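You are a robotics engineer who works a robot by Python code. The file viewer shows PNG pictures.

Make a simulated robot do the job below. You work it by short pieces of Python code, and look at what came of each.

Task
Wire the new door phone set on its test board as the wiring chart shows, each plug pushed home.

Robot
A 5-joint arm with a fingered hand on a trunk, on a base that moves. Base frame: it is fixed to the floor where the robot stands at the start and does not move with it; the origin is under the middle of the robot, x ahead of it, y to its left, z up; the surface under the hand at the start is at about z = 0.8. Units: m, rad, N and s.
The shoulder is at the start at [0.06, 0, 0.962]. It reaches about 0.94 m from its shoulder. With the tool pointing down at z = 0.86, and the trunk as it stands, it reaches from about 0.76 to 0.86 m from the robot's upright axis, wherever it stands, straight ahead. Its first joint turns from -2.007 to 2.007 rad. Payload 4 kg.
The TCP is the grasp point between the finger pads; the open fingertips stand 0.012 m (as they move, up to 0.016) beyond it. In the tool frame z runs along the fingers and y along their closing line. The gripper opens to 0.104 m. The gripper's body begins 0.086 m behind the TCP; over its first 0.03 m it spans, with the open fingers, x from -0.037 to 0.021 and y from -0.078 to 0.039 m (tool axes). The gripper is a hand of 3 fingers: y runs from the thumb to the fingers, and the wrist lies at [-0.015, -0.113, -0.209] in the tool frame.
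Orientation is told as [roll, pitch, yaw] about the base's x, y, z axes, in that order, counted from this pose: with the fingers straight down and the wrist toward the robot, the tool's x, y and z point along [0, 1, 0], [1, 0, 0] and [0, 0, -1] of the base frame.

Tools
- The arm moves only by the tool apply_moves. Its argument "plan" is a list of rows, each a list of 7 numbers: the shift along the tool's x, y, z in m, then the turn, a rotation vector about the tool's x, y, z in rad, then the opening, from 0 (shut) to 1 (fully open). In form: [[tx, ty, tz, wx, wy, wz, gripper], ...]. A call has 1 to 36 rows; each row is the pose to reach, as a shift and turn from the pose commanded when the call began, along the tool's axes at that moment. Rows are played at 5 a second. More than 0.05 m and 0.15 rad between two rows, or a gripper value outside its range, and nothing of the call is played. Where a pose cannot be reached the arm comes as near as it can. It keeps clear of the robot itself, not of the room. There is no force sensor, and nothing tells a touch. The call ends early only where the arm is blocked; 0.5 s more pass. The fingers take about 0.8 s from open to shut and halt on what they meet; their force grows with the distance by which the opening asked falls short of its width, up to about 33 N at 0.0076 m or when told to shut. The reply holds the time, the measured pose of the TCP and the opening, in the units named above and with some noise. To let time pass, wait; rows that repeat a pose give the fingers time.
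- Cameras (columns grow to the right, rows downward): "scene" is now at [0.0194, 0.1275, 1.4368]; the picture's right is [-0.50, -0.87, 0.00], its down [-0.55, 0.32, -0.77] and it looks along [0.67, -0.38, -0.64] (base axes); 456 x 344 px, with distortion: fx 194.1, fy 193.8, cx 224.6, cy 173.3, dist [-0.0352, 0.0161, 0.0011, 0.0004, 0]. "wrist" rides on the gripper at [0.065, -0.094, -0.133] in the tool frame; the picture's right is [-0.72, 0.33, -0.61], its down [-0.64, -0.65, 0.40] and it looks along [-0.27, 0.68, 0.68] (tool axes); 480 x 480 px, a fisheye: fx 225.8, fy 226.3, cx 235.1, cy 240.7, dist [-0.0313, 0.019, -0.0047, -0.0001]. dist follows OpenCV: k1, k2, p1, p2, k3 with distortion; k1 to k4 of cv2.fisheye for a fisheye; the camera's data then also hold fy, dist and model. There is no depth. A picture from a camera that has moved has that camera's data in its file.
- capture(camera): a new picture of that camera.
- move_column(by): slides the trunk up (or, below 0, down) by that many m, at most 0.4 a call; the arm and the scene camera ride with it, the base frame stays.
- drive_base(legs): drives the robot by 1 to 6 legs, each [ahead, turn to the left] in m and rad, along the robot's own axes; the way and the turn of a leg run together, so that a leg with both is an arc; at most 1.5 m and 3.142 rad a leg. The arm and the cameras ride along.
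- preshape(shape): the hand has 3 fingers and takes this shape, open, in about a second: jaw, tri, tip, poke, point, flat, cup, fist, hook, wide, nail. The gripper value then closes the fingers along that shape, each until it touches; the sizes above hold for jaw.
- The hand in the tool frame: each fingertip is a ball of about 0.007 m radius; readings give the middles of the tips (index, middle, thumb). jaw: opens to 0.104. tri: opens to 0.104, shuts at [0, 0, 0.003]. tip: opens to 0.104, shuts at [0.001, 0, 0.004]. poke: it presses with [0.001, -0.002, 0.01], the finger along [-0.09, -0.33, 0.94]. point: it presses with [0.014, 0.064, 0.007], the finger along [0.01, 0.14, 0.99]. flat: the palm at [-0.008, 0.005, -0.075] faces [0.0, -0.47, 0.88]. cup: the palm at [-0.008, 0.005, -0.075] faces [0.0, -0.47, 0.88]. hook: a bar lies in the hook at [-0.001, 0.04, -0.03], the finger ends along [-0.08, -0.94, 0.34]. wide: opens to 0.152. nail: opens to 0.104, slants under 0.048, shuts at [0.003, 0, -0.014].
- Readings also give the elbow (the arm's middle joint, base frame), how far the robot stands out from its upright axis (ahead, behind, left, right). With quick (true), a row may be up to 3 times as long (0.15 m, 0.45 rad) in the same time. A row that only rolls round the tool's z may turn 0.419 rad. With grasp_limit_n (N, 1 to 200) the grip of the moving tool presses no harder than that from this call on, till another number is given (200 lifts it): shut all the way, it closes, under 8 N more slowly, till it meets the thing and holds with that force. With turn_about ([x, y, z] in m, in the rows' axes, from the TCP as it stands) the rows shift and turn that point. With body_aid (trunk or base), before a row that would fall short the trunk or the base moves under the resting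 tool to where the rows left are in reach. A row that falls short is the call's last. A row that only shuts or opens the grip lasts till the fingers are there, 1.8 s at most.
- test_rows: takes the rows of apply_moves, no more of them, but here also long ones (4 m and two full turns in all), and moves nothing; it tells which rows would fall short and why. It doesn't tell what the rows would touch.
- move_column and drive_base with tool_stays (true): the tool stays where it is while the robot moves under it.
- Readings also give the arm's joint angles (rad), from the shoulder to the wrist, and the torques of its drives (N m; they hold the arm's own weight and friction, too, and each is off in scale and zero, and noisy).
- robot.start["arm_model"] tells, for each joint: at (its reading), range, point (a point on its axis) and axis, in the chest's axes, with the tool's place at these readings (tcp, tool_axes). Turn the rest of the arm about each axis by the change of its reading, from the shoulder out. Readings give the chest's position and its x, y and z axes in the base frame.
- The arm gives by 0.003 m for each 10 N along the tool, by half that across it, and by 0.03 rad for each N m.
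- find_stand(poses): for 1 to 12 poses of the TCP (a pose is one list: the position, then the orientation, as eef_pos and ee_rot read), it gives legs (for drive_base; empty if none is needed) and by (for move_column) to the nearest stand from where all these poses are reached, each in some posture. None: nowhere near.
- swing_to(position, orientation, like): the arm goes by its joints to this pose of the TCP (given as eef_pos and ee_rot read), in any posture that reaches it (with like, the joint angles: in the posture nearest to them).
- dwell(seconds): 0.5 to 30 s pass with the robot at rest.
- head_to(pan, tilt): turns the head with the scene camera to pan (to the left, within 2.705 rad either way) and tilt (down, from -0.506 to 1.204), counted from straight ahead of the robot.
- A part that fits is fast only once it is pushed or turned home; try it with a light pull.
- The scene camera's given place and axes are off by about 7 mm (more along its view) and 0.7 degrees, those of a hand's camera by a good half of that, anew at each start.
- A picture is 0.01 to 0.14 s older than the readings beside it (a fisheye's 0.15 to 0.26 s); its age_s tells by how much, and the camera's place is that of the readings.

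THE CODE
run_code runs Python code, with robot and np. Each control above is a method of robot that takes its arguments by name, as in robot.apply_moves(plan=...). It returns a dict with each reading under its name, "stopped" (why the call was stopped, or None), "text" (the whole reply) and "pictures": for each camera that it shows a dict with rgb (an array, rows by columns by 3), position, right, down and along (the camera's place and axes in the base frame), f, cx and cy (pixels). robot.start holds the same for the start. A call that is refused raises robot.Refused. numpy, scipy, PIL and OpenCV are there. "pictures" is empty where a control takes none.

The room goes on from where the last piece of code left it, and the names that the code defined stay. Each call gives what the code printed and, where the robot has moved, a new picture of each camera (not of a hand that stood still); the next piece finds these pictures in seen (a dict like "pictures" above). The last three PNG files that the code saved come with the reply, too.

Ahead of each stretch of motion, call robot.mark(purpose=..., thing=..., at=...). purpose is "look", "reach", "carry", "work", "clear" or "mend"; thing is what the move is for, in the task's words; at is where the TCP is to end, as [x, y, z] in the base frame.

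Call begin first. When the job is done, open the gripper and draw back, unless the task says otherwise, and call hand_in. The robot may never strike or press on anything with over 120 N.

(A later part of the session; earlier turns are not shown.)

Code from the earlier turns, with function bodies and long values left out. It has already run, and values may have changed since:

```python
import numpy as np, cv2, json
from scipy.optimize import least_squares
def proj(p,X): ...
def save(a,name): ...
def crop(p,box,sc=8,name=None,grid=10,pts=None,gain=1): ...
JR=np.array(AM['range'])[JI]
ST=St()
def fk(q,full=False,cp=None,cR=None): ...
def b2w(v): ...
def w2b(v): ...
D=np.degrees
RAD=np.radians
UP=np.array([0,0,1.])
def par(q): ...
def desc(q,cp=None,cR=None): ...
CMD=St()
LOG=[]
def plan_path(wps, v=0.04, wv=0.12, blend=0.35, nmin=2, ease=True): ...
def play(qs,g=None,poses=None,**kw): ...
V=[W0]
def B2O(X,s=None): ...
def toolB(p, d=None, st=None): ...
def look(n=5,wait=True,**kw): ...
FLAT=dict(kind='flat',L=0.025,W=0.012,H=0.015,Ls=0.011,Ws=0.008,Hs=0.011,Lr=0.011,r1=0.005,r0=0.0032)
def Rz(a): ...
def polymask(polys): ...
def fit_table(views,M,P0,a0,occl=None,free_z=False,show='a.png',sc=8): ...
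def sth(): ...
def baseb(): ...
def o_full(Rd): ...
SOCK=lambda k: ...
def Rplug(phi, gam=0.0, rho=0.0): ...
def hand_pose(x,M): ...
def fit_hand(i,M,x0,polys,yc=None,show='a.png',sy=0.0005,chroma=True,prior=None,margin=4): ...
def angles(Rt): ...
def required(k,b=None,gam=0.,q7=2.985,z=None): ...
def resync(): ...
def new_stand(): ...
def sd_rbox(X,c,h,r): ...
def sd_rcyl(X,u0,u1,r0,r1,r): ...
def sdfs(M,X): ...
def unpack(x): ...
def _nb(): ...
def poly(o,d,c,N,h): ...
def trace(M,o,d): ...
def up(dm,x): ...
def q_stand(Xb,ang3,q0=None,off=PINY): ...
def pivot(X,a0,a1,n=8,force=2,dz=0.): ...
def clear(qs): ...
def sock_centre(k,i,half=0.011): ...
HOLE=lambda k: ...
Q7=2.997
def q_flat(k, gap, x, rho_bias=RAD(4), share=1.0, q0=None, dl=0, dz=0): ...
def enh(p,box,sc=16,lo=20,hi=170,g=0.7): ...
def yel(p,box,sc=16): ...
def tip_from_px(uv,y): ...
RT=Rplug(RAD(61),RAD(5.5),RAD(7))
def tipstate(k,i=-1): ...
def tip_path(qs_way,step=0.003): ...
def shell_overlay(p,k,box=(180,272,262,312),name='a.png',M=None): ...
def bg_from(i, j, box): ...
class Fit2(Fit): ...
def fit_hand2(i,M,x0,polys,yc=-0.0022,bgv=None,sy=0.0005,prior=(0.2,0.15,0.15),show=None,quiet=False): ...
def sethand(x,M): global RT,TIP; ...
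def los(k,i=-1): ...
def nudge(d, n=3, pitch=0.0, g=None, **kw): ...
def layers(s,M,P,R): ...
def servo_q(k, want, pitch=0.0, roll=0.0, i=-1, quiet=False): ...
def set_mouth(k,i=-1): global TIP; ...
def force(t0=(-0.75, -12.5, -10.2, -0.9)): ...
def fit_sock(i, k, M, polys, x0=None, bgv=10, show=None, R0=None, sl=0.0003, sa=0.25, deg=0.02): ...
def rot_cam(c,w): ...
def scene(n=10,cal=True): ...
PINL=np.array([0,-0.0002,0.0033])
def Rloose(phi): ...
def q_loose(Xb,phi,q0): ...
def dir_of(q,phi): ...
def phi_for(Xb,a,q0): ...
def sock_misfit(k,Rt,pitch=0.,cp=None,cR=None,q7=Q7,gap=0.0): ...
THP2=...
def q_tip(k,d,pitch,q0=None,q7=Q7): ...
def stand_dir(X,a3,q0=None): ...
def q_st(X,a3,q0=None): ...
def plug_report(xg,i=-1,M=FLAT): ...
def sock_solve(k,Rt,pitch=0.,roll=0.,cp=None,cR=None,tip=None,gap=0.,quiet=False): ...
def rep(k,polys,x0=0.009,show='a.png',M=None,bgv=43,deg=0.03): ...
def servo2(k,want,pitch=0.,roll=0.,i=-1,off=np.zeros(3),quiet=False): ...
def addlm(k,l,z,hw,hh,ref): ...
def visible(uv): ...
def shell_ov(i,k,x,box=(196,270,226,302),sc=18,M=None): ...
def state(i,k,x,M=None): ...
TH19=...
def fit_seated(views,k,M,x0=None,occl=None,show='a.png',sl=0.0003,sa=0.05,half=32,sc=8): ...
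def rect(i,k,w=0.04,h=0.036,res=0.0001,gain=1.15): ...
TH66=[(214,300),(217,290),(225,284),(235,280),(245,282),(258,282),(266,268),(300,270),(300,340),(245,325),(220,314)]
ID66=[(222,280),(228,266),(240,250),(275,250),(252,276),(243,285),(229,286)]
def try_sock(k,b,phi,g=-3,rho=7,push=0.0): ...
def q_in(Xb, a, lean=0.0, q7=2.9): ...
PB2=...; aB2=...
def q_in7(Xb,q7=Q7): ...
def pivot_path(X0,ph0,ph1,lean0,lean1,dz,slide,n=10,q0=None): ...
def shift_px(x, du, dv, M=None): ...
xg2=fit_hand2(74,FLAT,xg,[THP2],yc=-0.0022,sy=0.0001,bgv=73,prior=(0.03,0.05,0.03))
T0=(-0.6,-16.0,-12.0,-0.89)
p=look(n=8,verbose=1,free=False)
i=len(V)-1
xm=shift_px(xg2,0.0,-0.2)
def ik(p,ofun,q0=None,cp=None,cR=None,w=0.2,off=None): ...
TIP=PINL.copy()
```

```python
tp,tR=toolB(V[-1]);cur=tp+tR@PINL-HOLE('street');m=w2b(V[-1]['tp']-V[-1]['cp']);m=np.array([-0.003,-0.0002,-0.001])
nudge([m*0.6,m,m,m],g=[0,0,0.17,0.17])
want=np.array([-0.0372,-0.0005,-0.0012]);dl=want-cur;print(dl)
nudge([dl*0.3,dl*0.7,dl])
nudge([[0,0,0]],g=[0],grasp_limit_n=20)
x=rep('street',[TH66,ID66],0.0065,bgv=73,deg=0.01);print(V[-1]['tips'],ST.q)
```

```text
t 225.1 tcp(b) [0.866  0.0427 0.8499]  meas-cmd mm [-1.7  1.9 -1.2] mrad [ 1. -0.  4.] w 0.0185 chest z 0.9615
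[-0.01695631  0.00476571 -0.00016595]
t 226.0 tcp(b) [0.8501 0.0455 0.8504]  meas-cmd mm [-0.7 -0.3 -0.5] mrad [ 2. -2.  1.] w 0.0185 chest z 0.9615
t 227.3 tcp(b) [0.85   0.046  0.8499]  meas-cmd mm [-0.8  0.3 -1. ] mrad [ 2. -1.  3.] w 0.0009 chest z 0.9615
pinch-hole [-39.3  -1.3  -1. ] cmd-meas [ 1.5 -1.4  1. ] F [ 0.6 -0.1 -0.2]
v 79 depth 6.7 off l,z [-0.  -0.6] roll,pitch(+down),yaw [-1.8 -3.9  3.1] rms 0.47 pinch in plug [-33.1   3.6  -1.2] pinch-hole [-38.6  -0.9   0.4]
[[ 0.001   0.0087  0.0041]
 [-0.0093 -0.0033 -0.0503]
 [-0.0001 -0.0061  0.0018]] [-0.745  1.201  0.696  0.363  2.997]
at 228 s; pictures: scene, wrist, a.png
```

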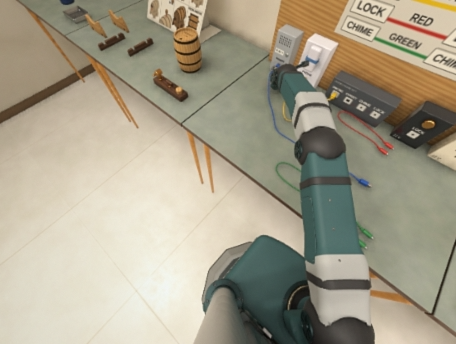

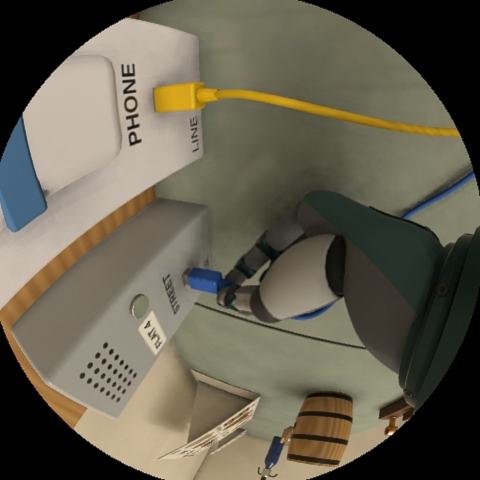

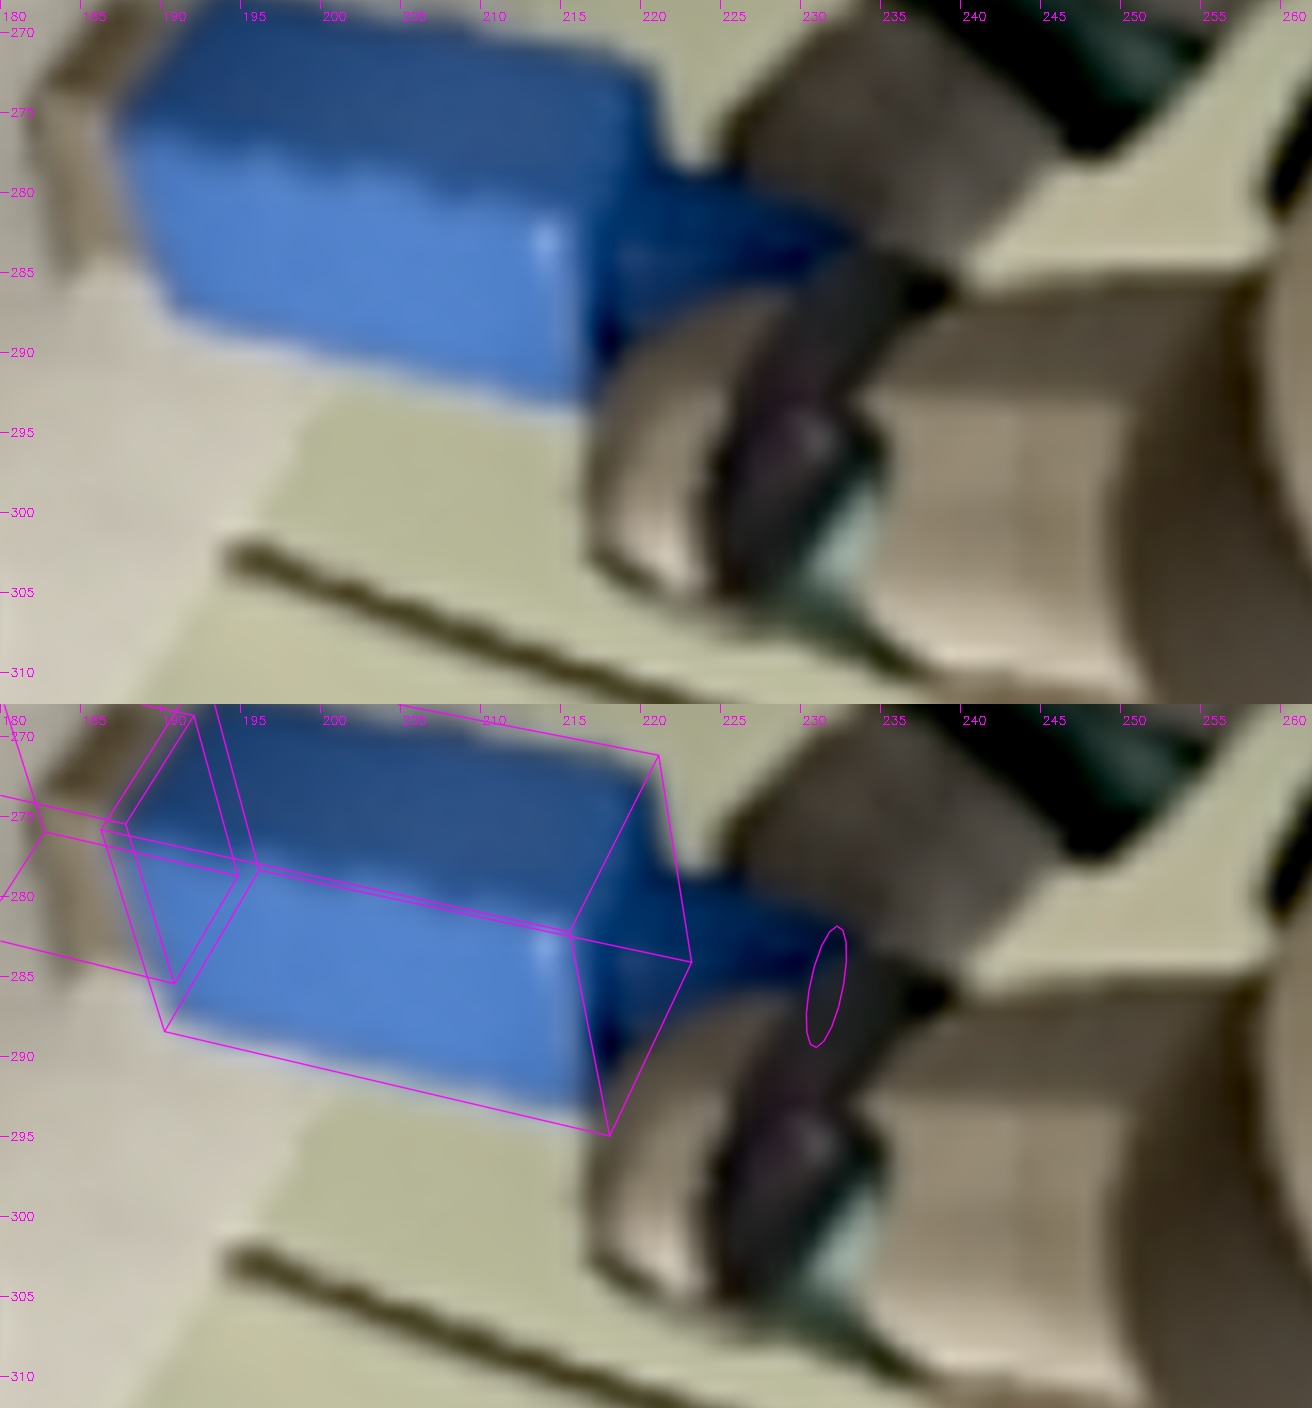

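```python
robot.mark(purpose='work',thing='blue plug: press home in the STREET unit',at=list(ST.p+b2w([0.009,0,0])))
q0=ik(CMD.p,o_full(CMD.R),CMD.q)[0];P,R=fk(q0);t0=P+R@TIP
print(ik(t0+b2w([0.023,-0.003,0.004]),lambda R_,q:[q[4]-q0[4],(R_@RT[:,0])[2]-(R@RT[:,0])[2]],q0,off=TIP))
nudge([[0.004,-0.0002,0.0005],[0.008,-0.0008,0.0012],[0.012,-0.0015,0.002],[0.016,-0.002,0.0028],[0.020,-0.003,0.0035],[0.023,-0.003,0.004]])
x=rep('street',[TH66,ID66],0.010,bgv=73,deg=0.005);print(V[-1]['tips'],ST.q)
i=len(V)-1;fit_sock(i,'street',FLAT,[TH66,ID66],x0=[0.0105,0,0,0,0,0],bgv=73,deg=0.005,sl=0.00003)
save(np.hstack([rect(66,'phone'),rect(i-1,'street'),rect(i,'street')]),'b.png')
```

```text
(array([-0.72156842,  1.34762677,  0.39446322,  0.52017655,  2.99699611]), np.float64(2.656247444221549e-11))
t 229.5 tcp(b) [0.8598 0.0508 0.8495]  meas-cmd mm [-14.    8.3  -5.4] mrad [-21.  11.  11.] w 0.0002 chest z 0.9611
pinch-hole [-29.3   4.5  -0.9] cmd-meas [13.8 -8.6  5.5] F [36.7  2.   3.7]
v 80 depth 11.2 off l,z [-0.6 -0.1] roll,pitch(+down),yaw [-2.1 -3.2  2.7] rms 0.37 pinch in plug [-27.4   2.4  -6.7] pinch-hole [-28.5   4.9   0.5]
[[ 0.0012  0.0073  0.0035]
 [-0.0086 -0.0014 -0.059 ]
 [-0.0028 -0.0031  0.0017]] [-0.737  1.325  0.447  0.517  3.004]
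v 80 depth 11.3 off l,z [-0. -0.] roll,pitch(+down),yaw [-2.8 -4.4  3.7] rms 0.40 pinch in plug [-27.4   2.9  -6.6] pinch-hole [-28.5   4.9   0.5]
at 231 s; pictures: scene, wrist, a.png, b.png
```

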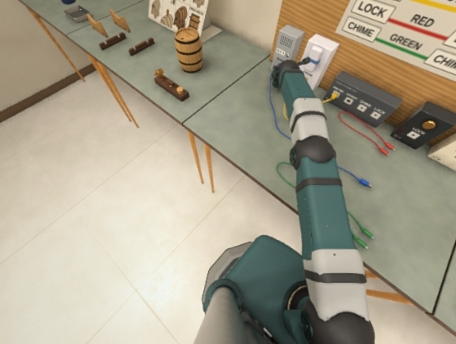

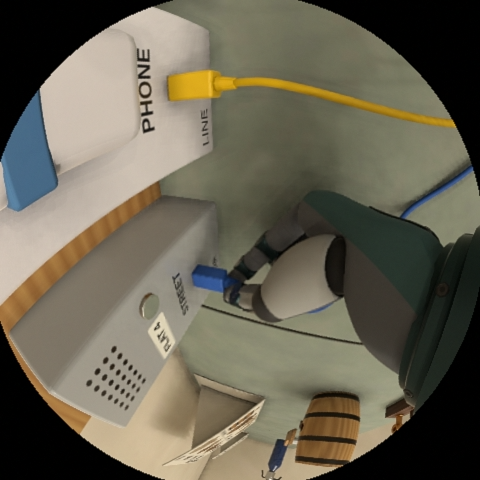

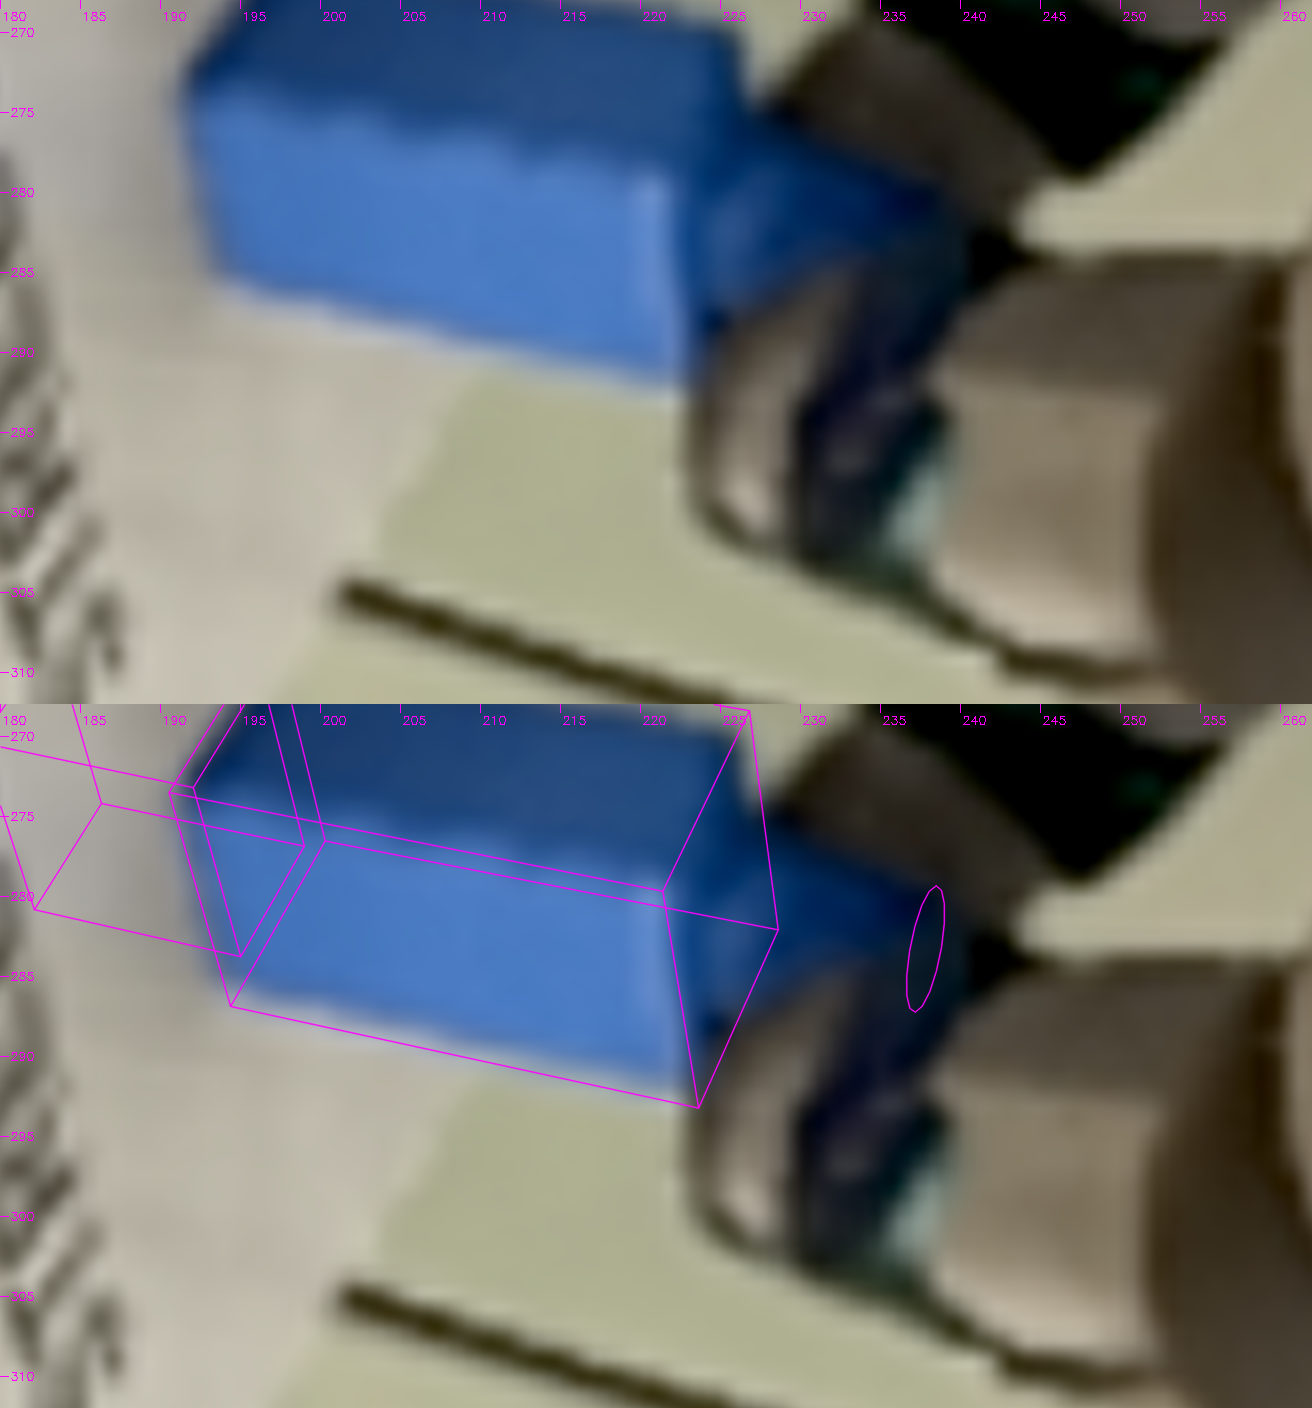

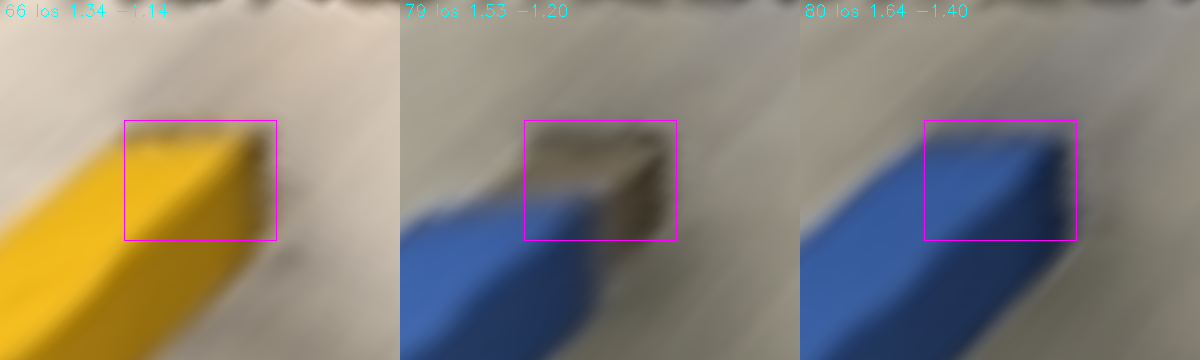

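```python
import inspect, time
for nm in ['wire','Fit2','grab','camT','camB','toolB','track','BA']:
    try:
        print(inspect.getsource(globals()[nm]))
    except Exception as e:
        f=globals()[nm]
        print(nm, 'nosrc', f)
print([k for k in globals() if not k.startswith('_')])
save(V[80]['rgb'],'a.png')
S=scene();crop(S,(0,0,456,344),3,'b.png',grid=50)
```

```text
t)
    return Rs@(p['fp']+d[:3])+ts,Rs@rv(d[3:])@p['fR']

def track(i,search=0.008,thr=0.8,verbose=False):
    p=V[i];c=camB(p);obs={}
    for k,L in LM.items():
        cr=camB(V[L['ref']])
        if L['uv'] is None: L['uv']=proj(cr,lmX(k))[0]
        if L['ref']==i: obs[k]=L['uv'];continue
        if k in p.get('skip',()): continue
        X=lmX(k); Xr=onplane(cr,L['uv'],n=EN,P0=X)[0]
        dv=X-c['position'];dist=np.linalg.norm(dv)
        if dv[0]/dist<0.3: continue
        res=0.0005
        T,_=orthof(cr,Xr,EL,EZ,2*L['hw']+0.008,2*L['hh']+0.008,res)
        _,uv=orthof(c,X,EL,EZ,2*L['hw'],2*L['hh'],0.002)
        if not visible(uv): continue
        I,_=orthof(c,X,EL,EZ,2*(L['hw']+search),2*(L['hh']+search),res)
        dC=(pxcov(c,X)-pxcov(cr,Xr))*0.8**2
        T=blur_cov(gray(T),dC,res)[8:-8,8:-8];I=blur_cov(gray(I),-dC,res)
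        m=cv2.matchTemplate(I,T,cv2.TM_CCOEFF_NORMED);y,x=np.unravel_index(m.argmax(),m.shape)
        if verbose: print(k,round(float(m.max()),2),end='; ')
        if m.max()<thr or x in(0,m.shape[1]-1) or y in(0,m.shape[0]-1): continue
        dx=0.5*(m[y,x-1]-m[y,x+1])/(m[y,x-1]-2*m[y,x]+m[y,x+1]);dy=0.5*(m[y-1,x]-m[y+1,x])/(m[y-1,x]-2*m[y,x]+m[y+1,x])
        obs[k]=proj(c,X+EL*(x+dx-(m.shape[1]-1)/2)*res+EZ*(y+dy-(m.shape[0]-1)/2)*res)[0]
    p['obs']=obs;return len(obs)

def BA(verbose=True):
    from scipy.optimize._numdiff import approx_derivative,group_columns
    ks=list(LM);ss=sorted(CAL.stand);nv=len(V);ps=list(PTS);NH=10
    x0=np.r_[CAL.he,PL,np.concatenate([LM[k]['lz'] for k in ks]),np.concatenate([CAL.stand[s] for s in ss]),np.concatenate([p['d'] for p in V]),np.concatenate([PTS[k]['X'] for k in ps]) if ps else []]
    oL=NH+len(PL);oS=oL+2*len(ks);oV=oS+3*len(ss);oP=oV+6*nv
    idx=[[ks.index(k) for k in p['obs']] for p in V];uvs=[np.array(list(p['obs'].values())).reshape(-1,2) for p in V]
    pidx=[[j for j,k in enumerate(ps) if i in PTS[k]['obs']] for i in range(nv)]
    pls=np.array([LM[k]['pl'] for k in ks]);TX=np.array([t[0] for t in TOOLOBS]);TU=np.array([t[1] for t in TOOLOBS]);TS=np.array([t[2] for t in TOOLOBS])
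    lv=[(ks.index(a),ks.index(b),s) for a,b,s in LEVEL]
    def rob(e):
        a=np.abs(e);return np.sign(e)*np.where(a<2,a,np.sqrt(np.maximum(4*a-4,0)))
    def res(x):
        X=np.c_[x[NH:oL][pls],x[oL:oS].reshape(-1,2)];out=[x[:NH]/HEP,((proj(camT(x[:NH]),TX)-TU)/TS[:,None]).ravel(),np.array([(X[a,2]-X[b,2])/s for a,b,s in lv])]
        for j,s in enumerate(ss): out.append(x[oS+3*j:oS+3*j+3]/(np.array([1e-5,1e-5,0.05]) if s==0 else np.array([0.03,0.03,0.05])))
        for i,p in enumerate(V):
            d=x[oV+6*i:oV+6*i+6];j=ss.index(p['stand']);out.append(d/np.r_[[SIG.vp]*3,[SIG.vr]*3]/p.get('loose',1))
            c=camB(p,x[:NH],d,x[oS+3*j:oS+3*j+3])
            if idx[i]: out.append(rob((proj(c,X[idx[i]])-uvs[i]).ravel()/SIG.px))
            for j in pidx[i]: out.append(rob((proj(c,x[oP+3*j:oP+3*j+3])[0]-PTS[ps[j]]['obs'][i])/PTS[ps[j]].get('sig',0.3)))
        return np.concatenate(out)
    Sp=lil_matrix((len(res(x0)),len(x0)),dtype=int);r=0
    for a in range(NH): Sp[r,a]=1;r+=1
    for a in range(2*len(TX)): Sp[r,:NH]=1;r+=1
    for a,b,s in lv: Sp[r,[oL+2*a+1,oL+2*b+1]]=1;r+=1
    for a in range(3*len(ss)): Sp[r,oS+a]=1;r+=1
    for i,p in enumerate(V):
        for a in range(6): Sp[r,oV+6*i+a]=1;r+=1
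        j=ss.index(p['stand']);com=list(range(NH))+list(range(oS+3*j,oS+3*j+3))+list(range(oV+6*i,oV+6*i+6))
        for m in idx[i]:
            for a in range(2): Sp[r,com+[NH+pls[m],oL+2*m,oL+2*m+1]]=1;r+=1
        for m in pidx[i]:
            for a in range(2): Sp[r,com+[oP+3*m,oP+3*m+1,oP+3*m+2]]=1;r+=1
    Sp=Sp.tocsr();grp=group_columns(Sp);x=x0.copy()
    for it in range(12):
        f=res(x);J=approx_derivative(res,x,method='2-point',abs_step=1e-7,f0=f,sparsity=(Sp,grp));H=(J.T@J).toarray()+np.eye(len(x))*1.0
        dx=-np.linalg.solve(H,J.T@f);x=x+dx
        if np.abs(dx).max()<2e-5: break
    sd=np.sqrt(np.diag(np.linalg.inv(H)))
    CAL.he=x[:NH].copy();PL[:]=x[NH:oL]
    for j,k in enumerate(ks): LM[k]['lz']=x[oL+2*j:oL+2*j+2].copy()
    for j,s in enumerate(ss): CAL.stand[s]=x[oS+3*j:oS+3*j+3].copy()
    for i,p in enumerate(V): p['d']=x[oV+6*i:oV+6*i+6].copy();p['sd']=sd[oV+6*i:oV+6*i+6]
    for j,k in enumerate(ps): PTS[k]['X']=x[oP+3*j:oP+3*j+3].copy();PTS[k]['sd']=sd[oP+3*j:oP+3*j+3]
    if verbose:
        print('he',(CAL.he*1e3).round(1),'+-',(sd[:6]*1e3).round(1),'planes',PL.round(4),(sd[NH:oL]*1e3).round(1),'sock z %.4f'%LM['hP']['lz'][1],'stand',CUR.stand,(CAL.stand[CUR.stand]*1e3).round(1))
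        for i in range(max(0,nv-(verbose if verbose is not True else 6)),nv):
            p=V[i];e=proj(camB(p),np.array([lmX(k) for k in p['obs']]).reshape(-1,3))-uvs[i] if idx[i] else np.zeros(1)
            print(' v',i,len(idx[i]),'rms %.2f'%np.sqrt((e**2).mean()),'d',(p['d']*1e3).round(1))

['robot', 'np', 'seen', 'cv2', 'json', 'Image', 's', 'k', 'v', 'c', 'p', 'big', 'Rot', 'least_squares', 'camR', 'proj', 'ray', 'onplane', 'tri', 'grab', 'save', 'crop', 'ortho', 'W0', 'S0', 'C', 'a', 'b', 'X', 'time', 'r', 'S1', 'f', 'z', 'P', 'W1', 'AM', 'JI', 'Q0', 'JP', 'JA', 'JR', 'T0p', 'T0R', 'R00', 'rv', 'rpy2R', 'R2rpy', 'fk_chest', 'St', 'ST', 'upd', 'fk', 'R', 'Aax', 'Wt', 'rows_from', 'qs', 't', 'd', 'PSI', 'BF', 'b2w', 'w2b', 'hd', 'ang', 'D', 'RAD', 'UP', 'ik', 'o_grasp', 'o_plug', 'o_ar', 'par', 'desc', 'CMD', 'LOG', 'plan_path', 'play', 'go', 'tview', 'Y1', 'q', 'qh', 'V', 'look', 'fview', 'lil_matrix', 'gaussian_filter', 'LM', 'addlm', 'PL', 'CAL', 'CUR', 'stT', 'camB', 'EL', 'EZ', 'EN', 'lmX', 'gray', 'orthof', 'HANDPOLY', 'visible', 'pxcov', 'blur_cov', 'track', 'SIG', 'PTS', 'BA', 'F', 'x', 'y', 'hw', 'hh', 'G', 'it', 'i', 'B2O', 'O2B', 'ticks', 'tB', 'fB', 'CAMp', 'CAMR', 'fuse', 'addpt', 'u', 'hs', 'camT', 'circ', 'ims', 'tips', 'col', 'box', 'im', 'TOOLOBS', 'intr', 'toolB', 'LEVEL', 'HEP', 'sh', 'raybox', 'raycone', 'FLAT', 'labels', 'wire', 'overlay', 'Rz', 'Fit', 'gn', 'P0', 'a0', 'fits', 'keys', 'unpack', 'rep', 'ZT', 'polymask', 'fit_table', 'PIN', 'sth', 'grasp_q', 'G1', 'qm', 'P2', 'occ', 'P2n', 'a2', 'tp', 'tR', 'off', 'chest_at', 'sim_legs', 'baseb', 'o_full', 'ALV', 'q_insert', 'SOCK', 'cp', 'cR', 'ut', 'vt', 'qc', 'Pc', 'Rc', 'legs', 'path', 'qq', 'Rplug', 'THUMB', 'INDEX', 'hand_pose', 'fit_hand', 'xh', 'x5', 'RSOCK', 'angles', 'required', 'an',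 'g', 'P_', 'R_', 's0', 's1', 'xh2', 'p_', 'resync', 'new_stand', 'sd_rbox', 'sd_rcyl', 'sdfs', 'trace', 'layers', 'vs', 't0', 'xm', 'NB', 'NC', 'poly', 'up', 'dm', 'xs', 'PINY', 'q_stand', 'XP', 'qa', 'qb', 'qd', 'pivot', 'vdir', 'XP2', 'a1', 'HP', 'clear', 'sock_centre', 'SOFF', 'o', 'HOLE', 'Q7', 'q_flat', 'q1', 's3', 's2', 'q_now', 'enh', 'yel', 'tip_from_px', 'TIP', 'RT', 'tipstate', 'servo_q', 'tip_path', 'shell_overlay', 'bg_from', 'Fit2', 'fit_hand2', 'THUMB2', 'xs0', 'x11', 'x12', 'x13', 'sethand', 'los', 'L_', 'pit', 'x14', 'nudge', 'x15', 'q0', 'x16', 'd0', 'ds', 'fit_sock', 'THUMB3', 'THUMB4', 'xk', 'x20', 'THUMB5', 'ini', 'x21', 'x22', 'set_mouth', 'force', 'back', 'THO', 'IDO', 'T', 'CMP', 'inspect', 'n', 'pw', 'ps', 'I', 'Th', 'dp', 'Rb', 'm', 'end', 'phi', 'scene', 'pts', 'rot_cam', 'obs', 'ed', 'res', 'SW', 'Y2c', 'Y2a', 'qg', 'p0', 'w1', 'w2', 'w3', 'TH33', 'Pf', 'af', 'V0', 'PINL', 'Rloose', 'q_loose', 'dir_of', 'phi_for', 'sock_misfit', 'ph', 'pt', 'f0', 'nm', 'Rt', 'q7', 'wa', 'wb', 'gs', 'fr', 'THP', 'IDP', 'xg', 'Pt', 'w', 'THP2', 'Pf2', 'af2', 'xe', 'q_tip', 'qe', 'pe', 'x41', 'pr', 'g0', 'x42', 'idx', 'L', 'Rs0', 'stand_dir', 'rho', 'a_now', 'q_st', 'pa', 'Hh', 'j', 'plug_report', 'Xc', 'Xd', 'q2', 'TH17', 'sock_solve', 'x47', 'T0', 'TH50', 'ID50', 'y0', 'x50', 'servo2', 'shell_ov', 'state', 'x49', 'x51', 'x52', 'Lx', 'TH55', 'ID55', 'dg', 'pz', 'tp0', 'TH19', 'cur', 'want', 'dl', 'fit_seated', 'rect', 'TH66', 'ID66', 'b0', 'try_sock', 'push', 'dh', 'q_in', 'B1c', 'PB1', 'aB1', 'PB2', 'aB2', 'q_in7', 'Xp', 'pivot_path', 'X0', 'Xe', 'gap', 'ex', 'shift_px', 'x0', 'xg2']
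at 231 s; pictures: a.png, b.png
```

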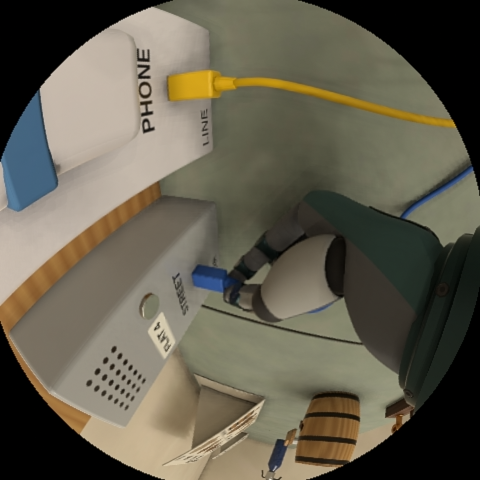

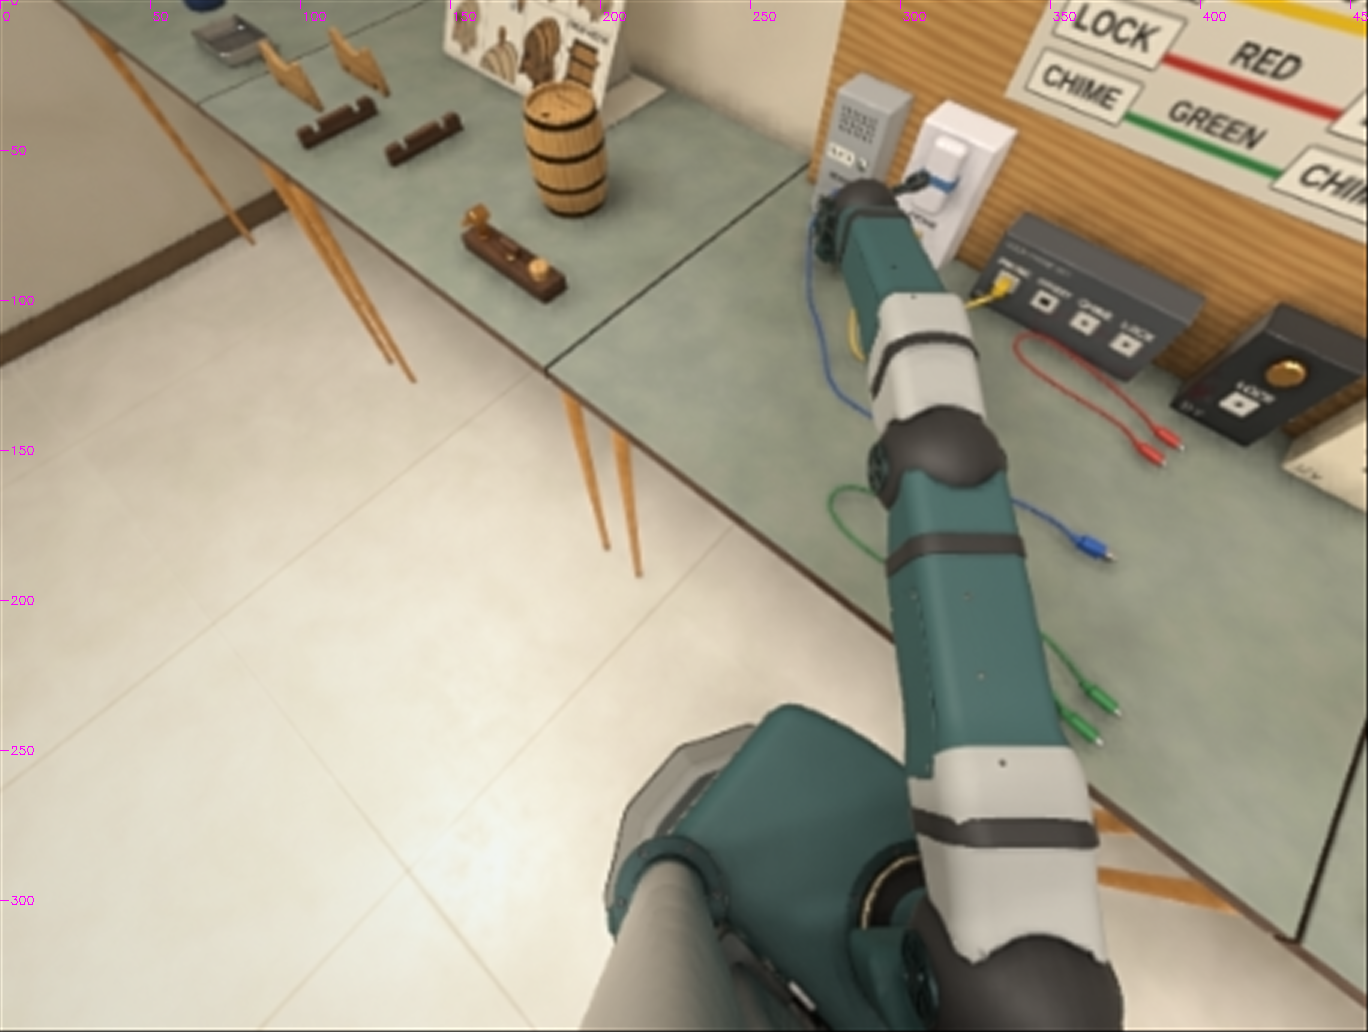

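```python
save(np.vstack([np.hstack([enh(V[i],(180,240,300,330),sc=6,hi=200) for i in (77,78)]),np.hstack([enh(V[i],(180,240,300,330),sc=6,hi=200) for i in (79,80)])]),'a.png')
print(desc(ST.q)); print('cmd-meas',(w2b(CMD.p-ST.p)*1e3).round(1)); tp,tR=toolB(V[80]); print('pinch-hole',((tp+tR@PINL-HOLE('street'))*1e3).round(1)); print(tR.round(2)); print(ST.r['width'],ST.r['fingertips'],CMD.g, force(T0))
for l in LOG[-8:]: print(round(l[0],1),w2b(l[1]).round(4),w2b(l[3]).round(4))
```

```text
q [-0.74  1.32  0.45  0.52  3.  ] tcp [0.858 0.052 0.848] tilt 54.7 ytilt -82.5 ydir -79.8 wrist [ 0.697 -0.071  0.975] elbow [ 0.427 -0.301  1.008] cam [ 0.808 -0.075  0.958]
cmd-meas [13.8 -8.6  5.5]
pinch-hole [-29.3   4.5  -0.9]
[[ 0.72  0.03  0.69]
 [-0.69 -0.13  0.72]
 [ 0.11 -0.99 -0.07]]
0.0002 [[0.0012, 0.0073, 0.0035], [-0.0086, -0.0014, -0.059], [-0.0028, -0.0031, 0.0017]] 0.0 [36.7  2.   3.7]
218.5 [0.8593 0.0389 0.8496] [0.8586 0.0403 0.8493]
219.7 [0.8615 0.0395 0.8491] [0.86   0.0398 0.8486]
221.5 [0.8685 0.0388 0.8497] [0.8658 0.0397 0.8483]
223.0 [0.8707 0.041  0.8521] [0.867  0.0405 0.8497]
225.1 [0.8677 0.0408 0.8511] [0.866  0.0427 0.8499]
226.0 [0.8508 0.0457 0.8509] [0.8501 0.0455 0.8504]
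227.3 [0.8508 0.0457 0.8509] [0.85   0.046  0.8499]
229.5 [0.8737 0.0425 0.8549] [0.8598 0.0508 0.8495]
at 231 s; pictures: a.png
```

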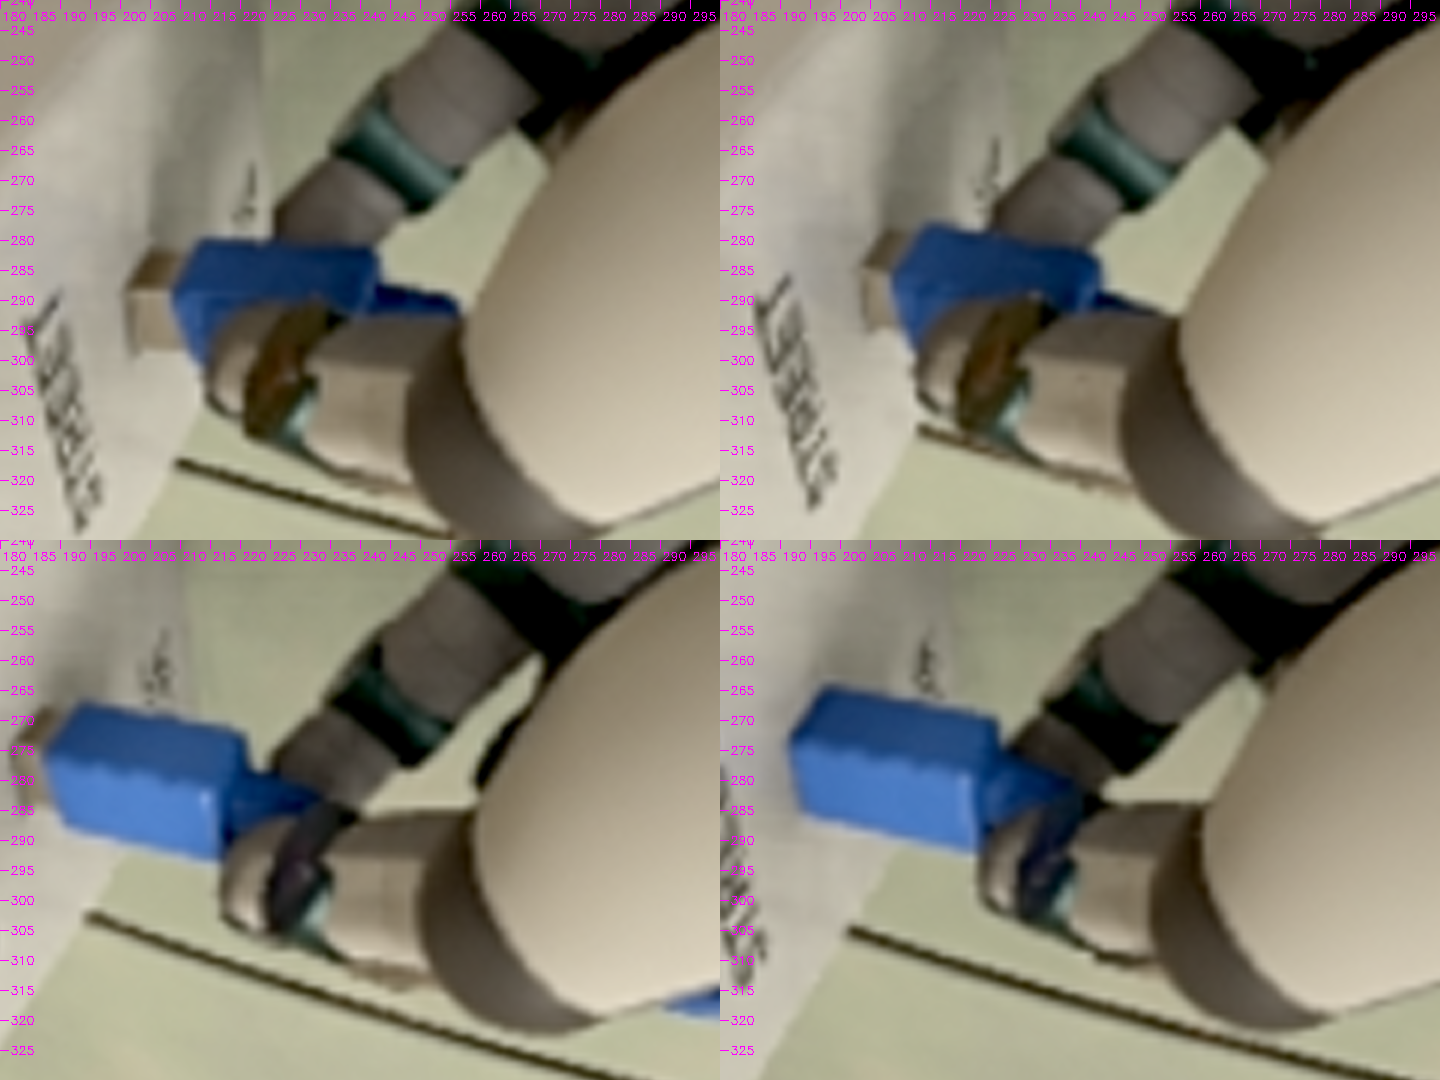

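```python
crop(S,(340,165,385,200),24,'a.png',grid=5,pts=proj(S,[PB2,PB2+Rz(aB2)[:,0]*0.012,PB2-Rz(aB2)[:,0]*0.025]))
print(PB2,D(aB2))
Xp=PB2-Rz(aB2)[:,0]*0.016;Xp[2]=0.8125
for X in (Xp+UP*0.04,Xp):
    q,e=q_in(X,aB2);print(e,desc(q));q=q_in7(X);print('   ',desc(q))
print(SOCK('hS'),HOLE('hS'),HOLE('hP'))
```

```text
[ 0.62449668 -0.50359136  0.8088    ] -82.04988084801423
0.012951627946650834 q [-0.12  0.69  1.39  1.77  3.  ] tcp [ 0.619 -0.493  0.856] tilt -5.1 ytilt 3.1 ydir -168.7 wrist [ 0.742 -0.472  1.059] elbow [ 0.415 -0.5    1.199] cam [ 0.732 -0.548  0.977]
    q [-0.13  0.69  1.39  1.77  3.  ] tcp [ 0.618 -0.487  0.856] tilt -5.3 ytilt 3.1 ydir -167.8 wrist [ 0.741 -0.465  1.059] elbow [ 0.414 -0.497  1.199] cam [ 0.733 -0.541  0.977]
0.012974661455684978 q [-0.12  0.75  1.41  1.69  3.  ] tcp [ 0.619 -0.493  0.816] tilt -5.1 ytilt 3.1 ydir -168.7 wrist [ 0.742 -0.472  1.019] elbow [ 0.427 -0.499  1.185] cam [ 0.732 -0.548  0.937]
    q [-0.13  0.75  1.41  1.69  3.  ] tcp [ 0.618 -0.487  0.816] tilt -5.3 ytilt 3.1 ydir -167.8 wrist [ 0.741 -0.465  1.019] elbow [ 0.427 -0.496  1.185] cam [ 0.733 -0.541  0.937]
[ 0.88840976 -0.28066342  0.85070618] [ 0.88840976 -0.28059558  0.85094067] [ 0.88840976 -0.22465742  0.85091053]
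at 231 s; pictures: a.png
```

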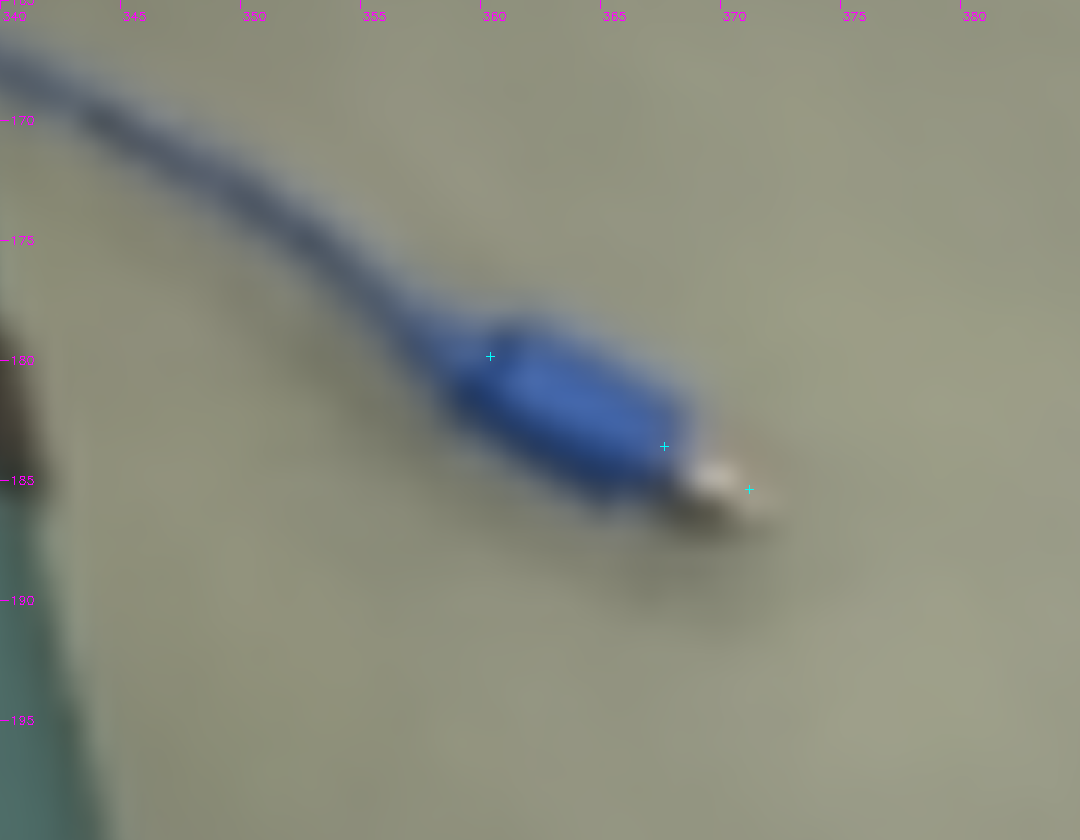

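```python
tp,tR=toolB(V[80]);zb=tR[:,2].copy();zb[2]=0;zb/=np.linalg.norm(zb)
u0=np.array([-0.0158,0.0086,-0.005])
ds=[u0*0.55,u0,u0+[-0.003,0,0],u0+[-0.004,0,0]-zb*0.006,u0+[-0.004,0,0]-zb*0.022+UP*0.002,u0+[-0.004,0,0]-zb*0.045+UP*0.008]
robot.mark(purpose='clear',thing='blue plug in the STREET unit',at=list(map(float,CMD.p+b2w(ds[-1]))))
r=nudge(ds,g=[0,0.0,0.12,0.19,0.19,0.19])
p=look(verbose=1)
save(enh(p,(120,200,300,340),sc=6,hi=200),'a.png')
```

```text
t 232.2 tcp(b) [0.8211 0.0218 0.8572]  meas-cmd mm [-1.2  2.4 -0.7] mrad [-0.  1.  8.] w 0.0228 chest z 0.9615
he [-2.5 -0.9  2.6 -1.   3.5  2.1  2.3  1.1  3.5 -0.7] +- [0.3 0.2 0.6 0.7 0.7 0.8] planes [0.8884 0.9467] [0.7 0.8] sock z 0.8504 stand 1 [ 0.8  0.2 11.6]
 v 81 6 rms 0.05 d [ 0.5 -0.2 -0.4  1.1  0.9  0.5]
at 233 s; pictures: scene, wrist, a.png
```

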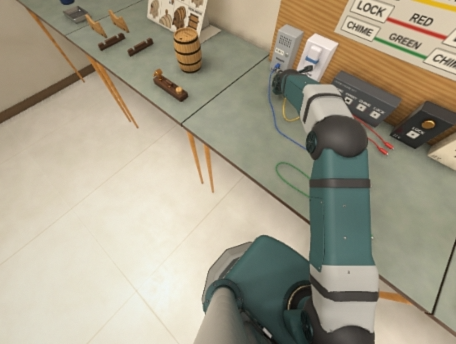

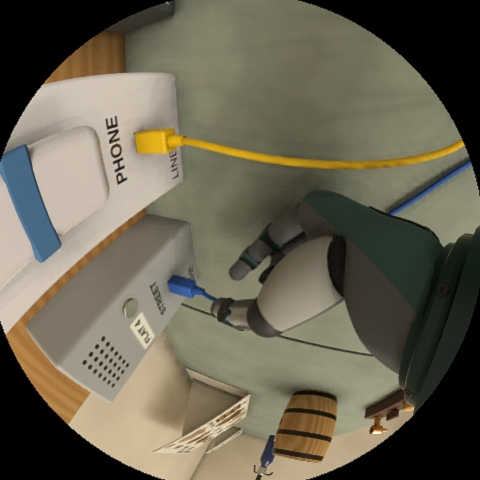

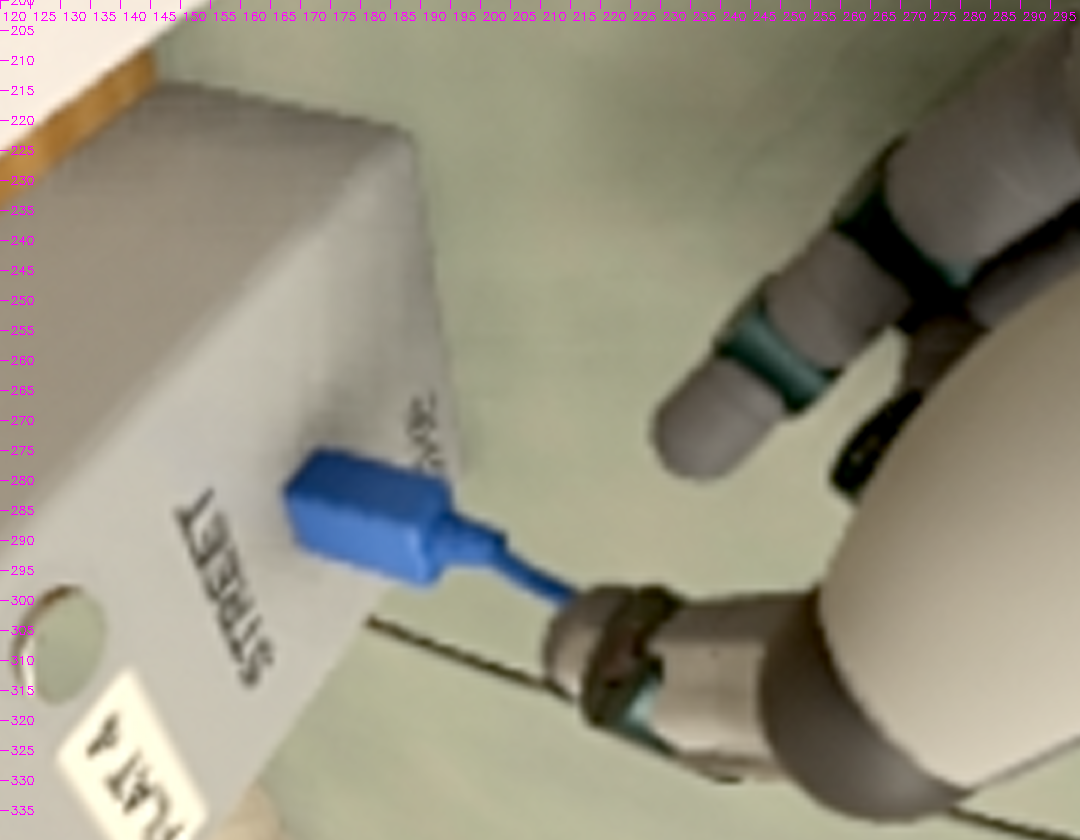

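```python
fit_seated([81],'street',FLAT,show=None)
ql=q_in7(Xp+UP*0.04);pl_=par(ql);p0=par(ST.q)
w1=np.r_[B2O(np.array([0.79,0.0,0.935])),p0[3]+0.1,Q7]
w2=np.r_[B2O(np.array([0.65,-0.36,0.93])),pl_[3]-0.35,Q7]
qs=plan_path([w1,w2,pl_],v=0.045,wv=0.13);print(len(qs));clear(qs)
for q in qs[::3]: print(desc(q))
```

```text
[81] depth 11.99 off l,z [-0.06 -0.38] angles [-1.2 -4.4 -0.8] rms 0.43
16
over bench mm [ 37.  77.  96. 106. 114. 115. 115. 115. 114. 112. 108. 101.  86.  65.
  50.  43.] to face mm [ 68.  84. 103. 119. 128. 131. 133. 134. 134. 134. 133. 131. 121. 105.
  94.  89.]
q [-0.74  0.96  1.06  0.27  3.  ] tcp [0.814 0.014 0.877] tilt 54.9 ytilt -82.4 ydir -79.3 wrist [ 0.655 -0.11   1.004] elbow [ 0.4   -0.328  1.125] cam [ 0.766 -0.113  0.988]
q [-0.7   0.68  1.25  0.66  3.  ] tcp [ 0.763 -0.073  0.932] tilt 11.6 ytilt -67.9 ydir -124.1 wrist [ 0.635 -0.161  1.113] elbow [ 0.363 -0.374  1.202] cam [ 0.739 -0.174  1.073]
q [-0.6   0.55  1.34  1.07  3.  ] tcp [ 0.716 -0.188  0.932] tilt 2.3 ytilt -47.7 ydir -137.6 wrist [ 0.643 -0.223  1.157] elbow [ 0.349 -0.41   1.231] cam [ 0.729 -0.257  1.093]
q [-0.47  0.51  1.36  1.43  3.  ] tcp [ 0.672 -0.3    0.929] tilt -1.5 ytilt -27.7 ydir -147.4 wrist [ 0.67  -0.29   1.167] elbow [ 0.353 -0.438  1.239] cam [ 0.728 -0.346  1.088]
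q [-0.29  0.57  1.4   1.67  3.  ] tcp [ 0.636 -0.411  0.9  ] tilt -4.0 ytilt -8.9 ydir -158.5 wrist [ 0.71  -0.381  1.125] elbow [ 0.379 -0.468  1.228] cam [ 0.731 -0.453  1.042]
q [-0.13  0.69  1.4   1.76  3.  ] tcp [ 0.618 -0.487  0.856] tilt -5.3 ytilt 3.1 ydir -167.5 wrist [ 0.741 -0.465  1.059] elbow [ 0.415 -0.498  1.201] cam [ 0.733 -0.541  0.977]
at 233 s; pictures: none, as the robot has not moved
```

```python
robot.mark(purpose='reach',thing='second blue plug',at=list(map(float,fk(q_in7(Xp))[0])))
r=play(qs,0.19)
p=look(verbose=1)
i=len(V)-1
PB2n,aB2n=fit_table([i],FLAT,PB2,aB2,occl={i:polymask([TH19]) if not isinstance(TH19[0][0],(list,tuple,np.ndarray)) else polymask(TH19)},show='a.png')
```

```text
t 236.4 tcp(b) [ 0.618  -0.4856  0.8567]  meas-cmd mm [-0.1  1.7  0.9] mrad [3. 3. 5.] w 0.0227 chest z 0.9615
he [-2.5 -0.9  2.6 -1.   3.5  2.1  2.3  1.1  3.5 -0.7] +- [0.3 0.2 0.6 0.7 0.7 0.8] planes [0.8884 0.9467] [0.7 0.8] sock z 0.8504 stand 1 [ 0.8  0.2 11.6]
 v 82 0 rms 0.00 d [0. 0. 0. 0. 0. 0.]
plug front [ 0.6257 -0.5038  0.8088] dir -81.2 rms 0.36
at 237 s; pictures: scene, wrist, a.png
```

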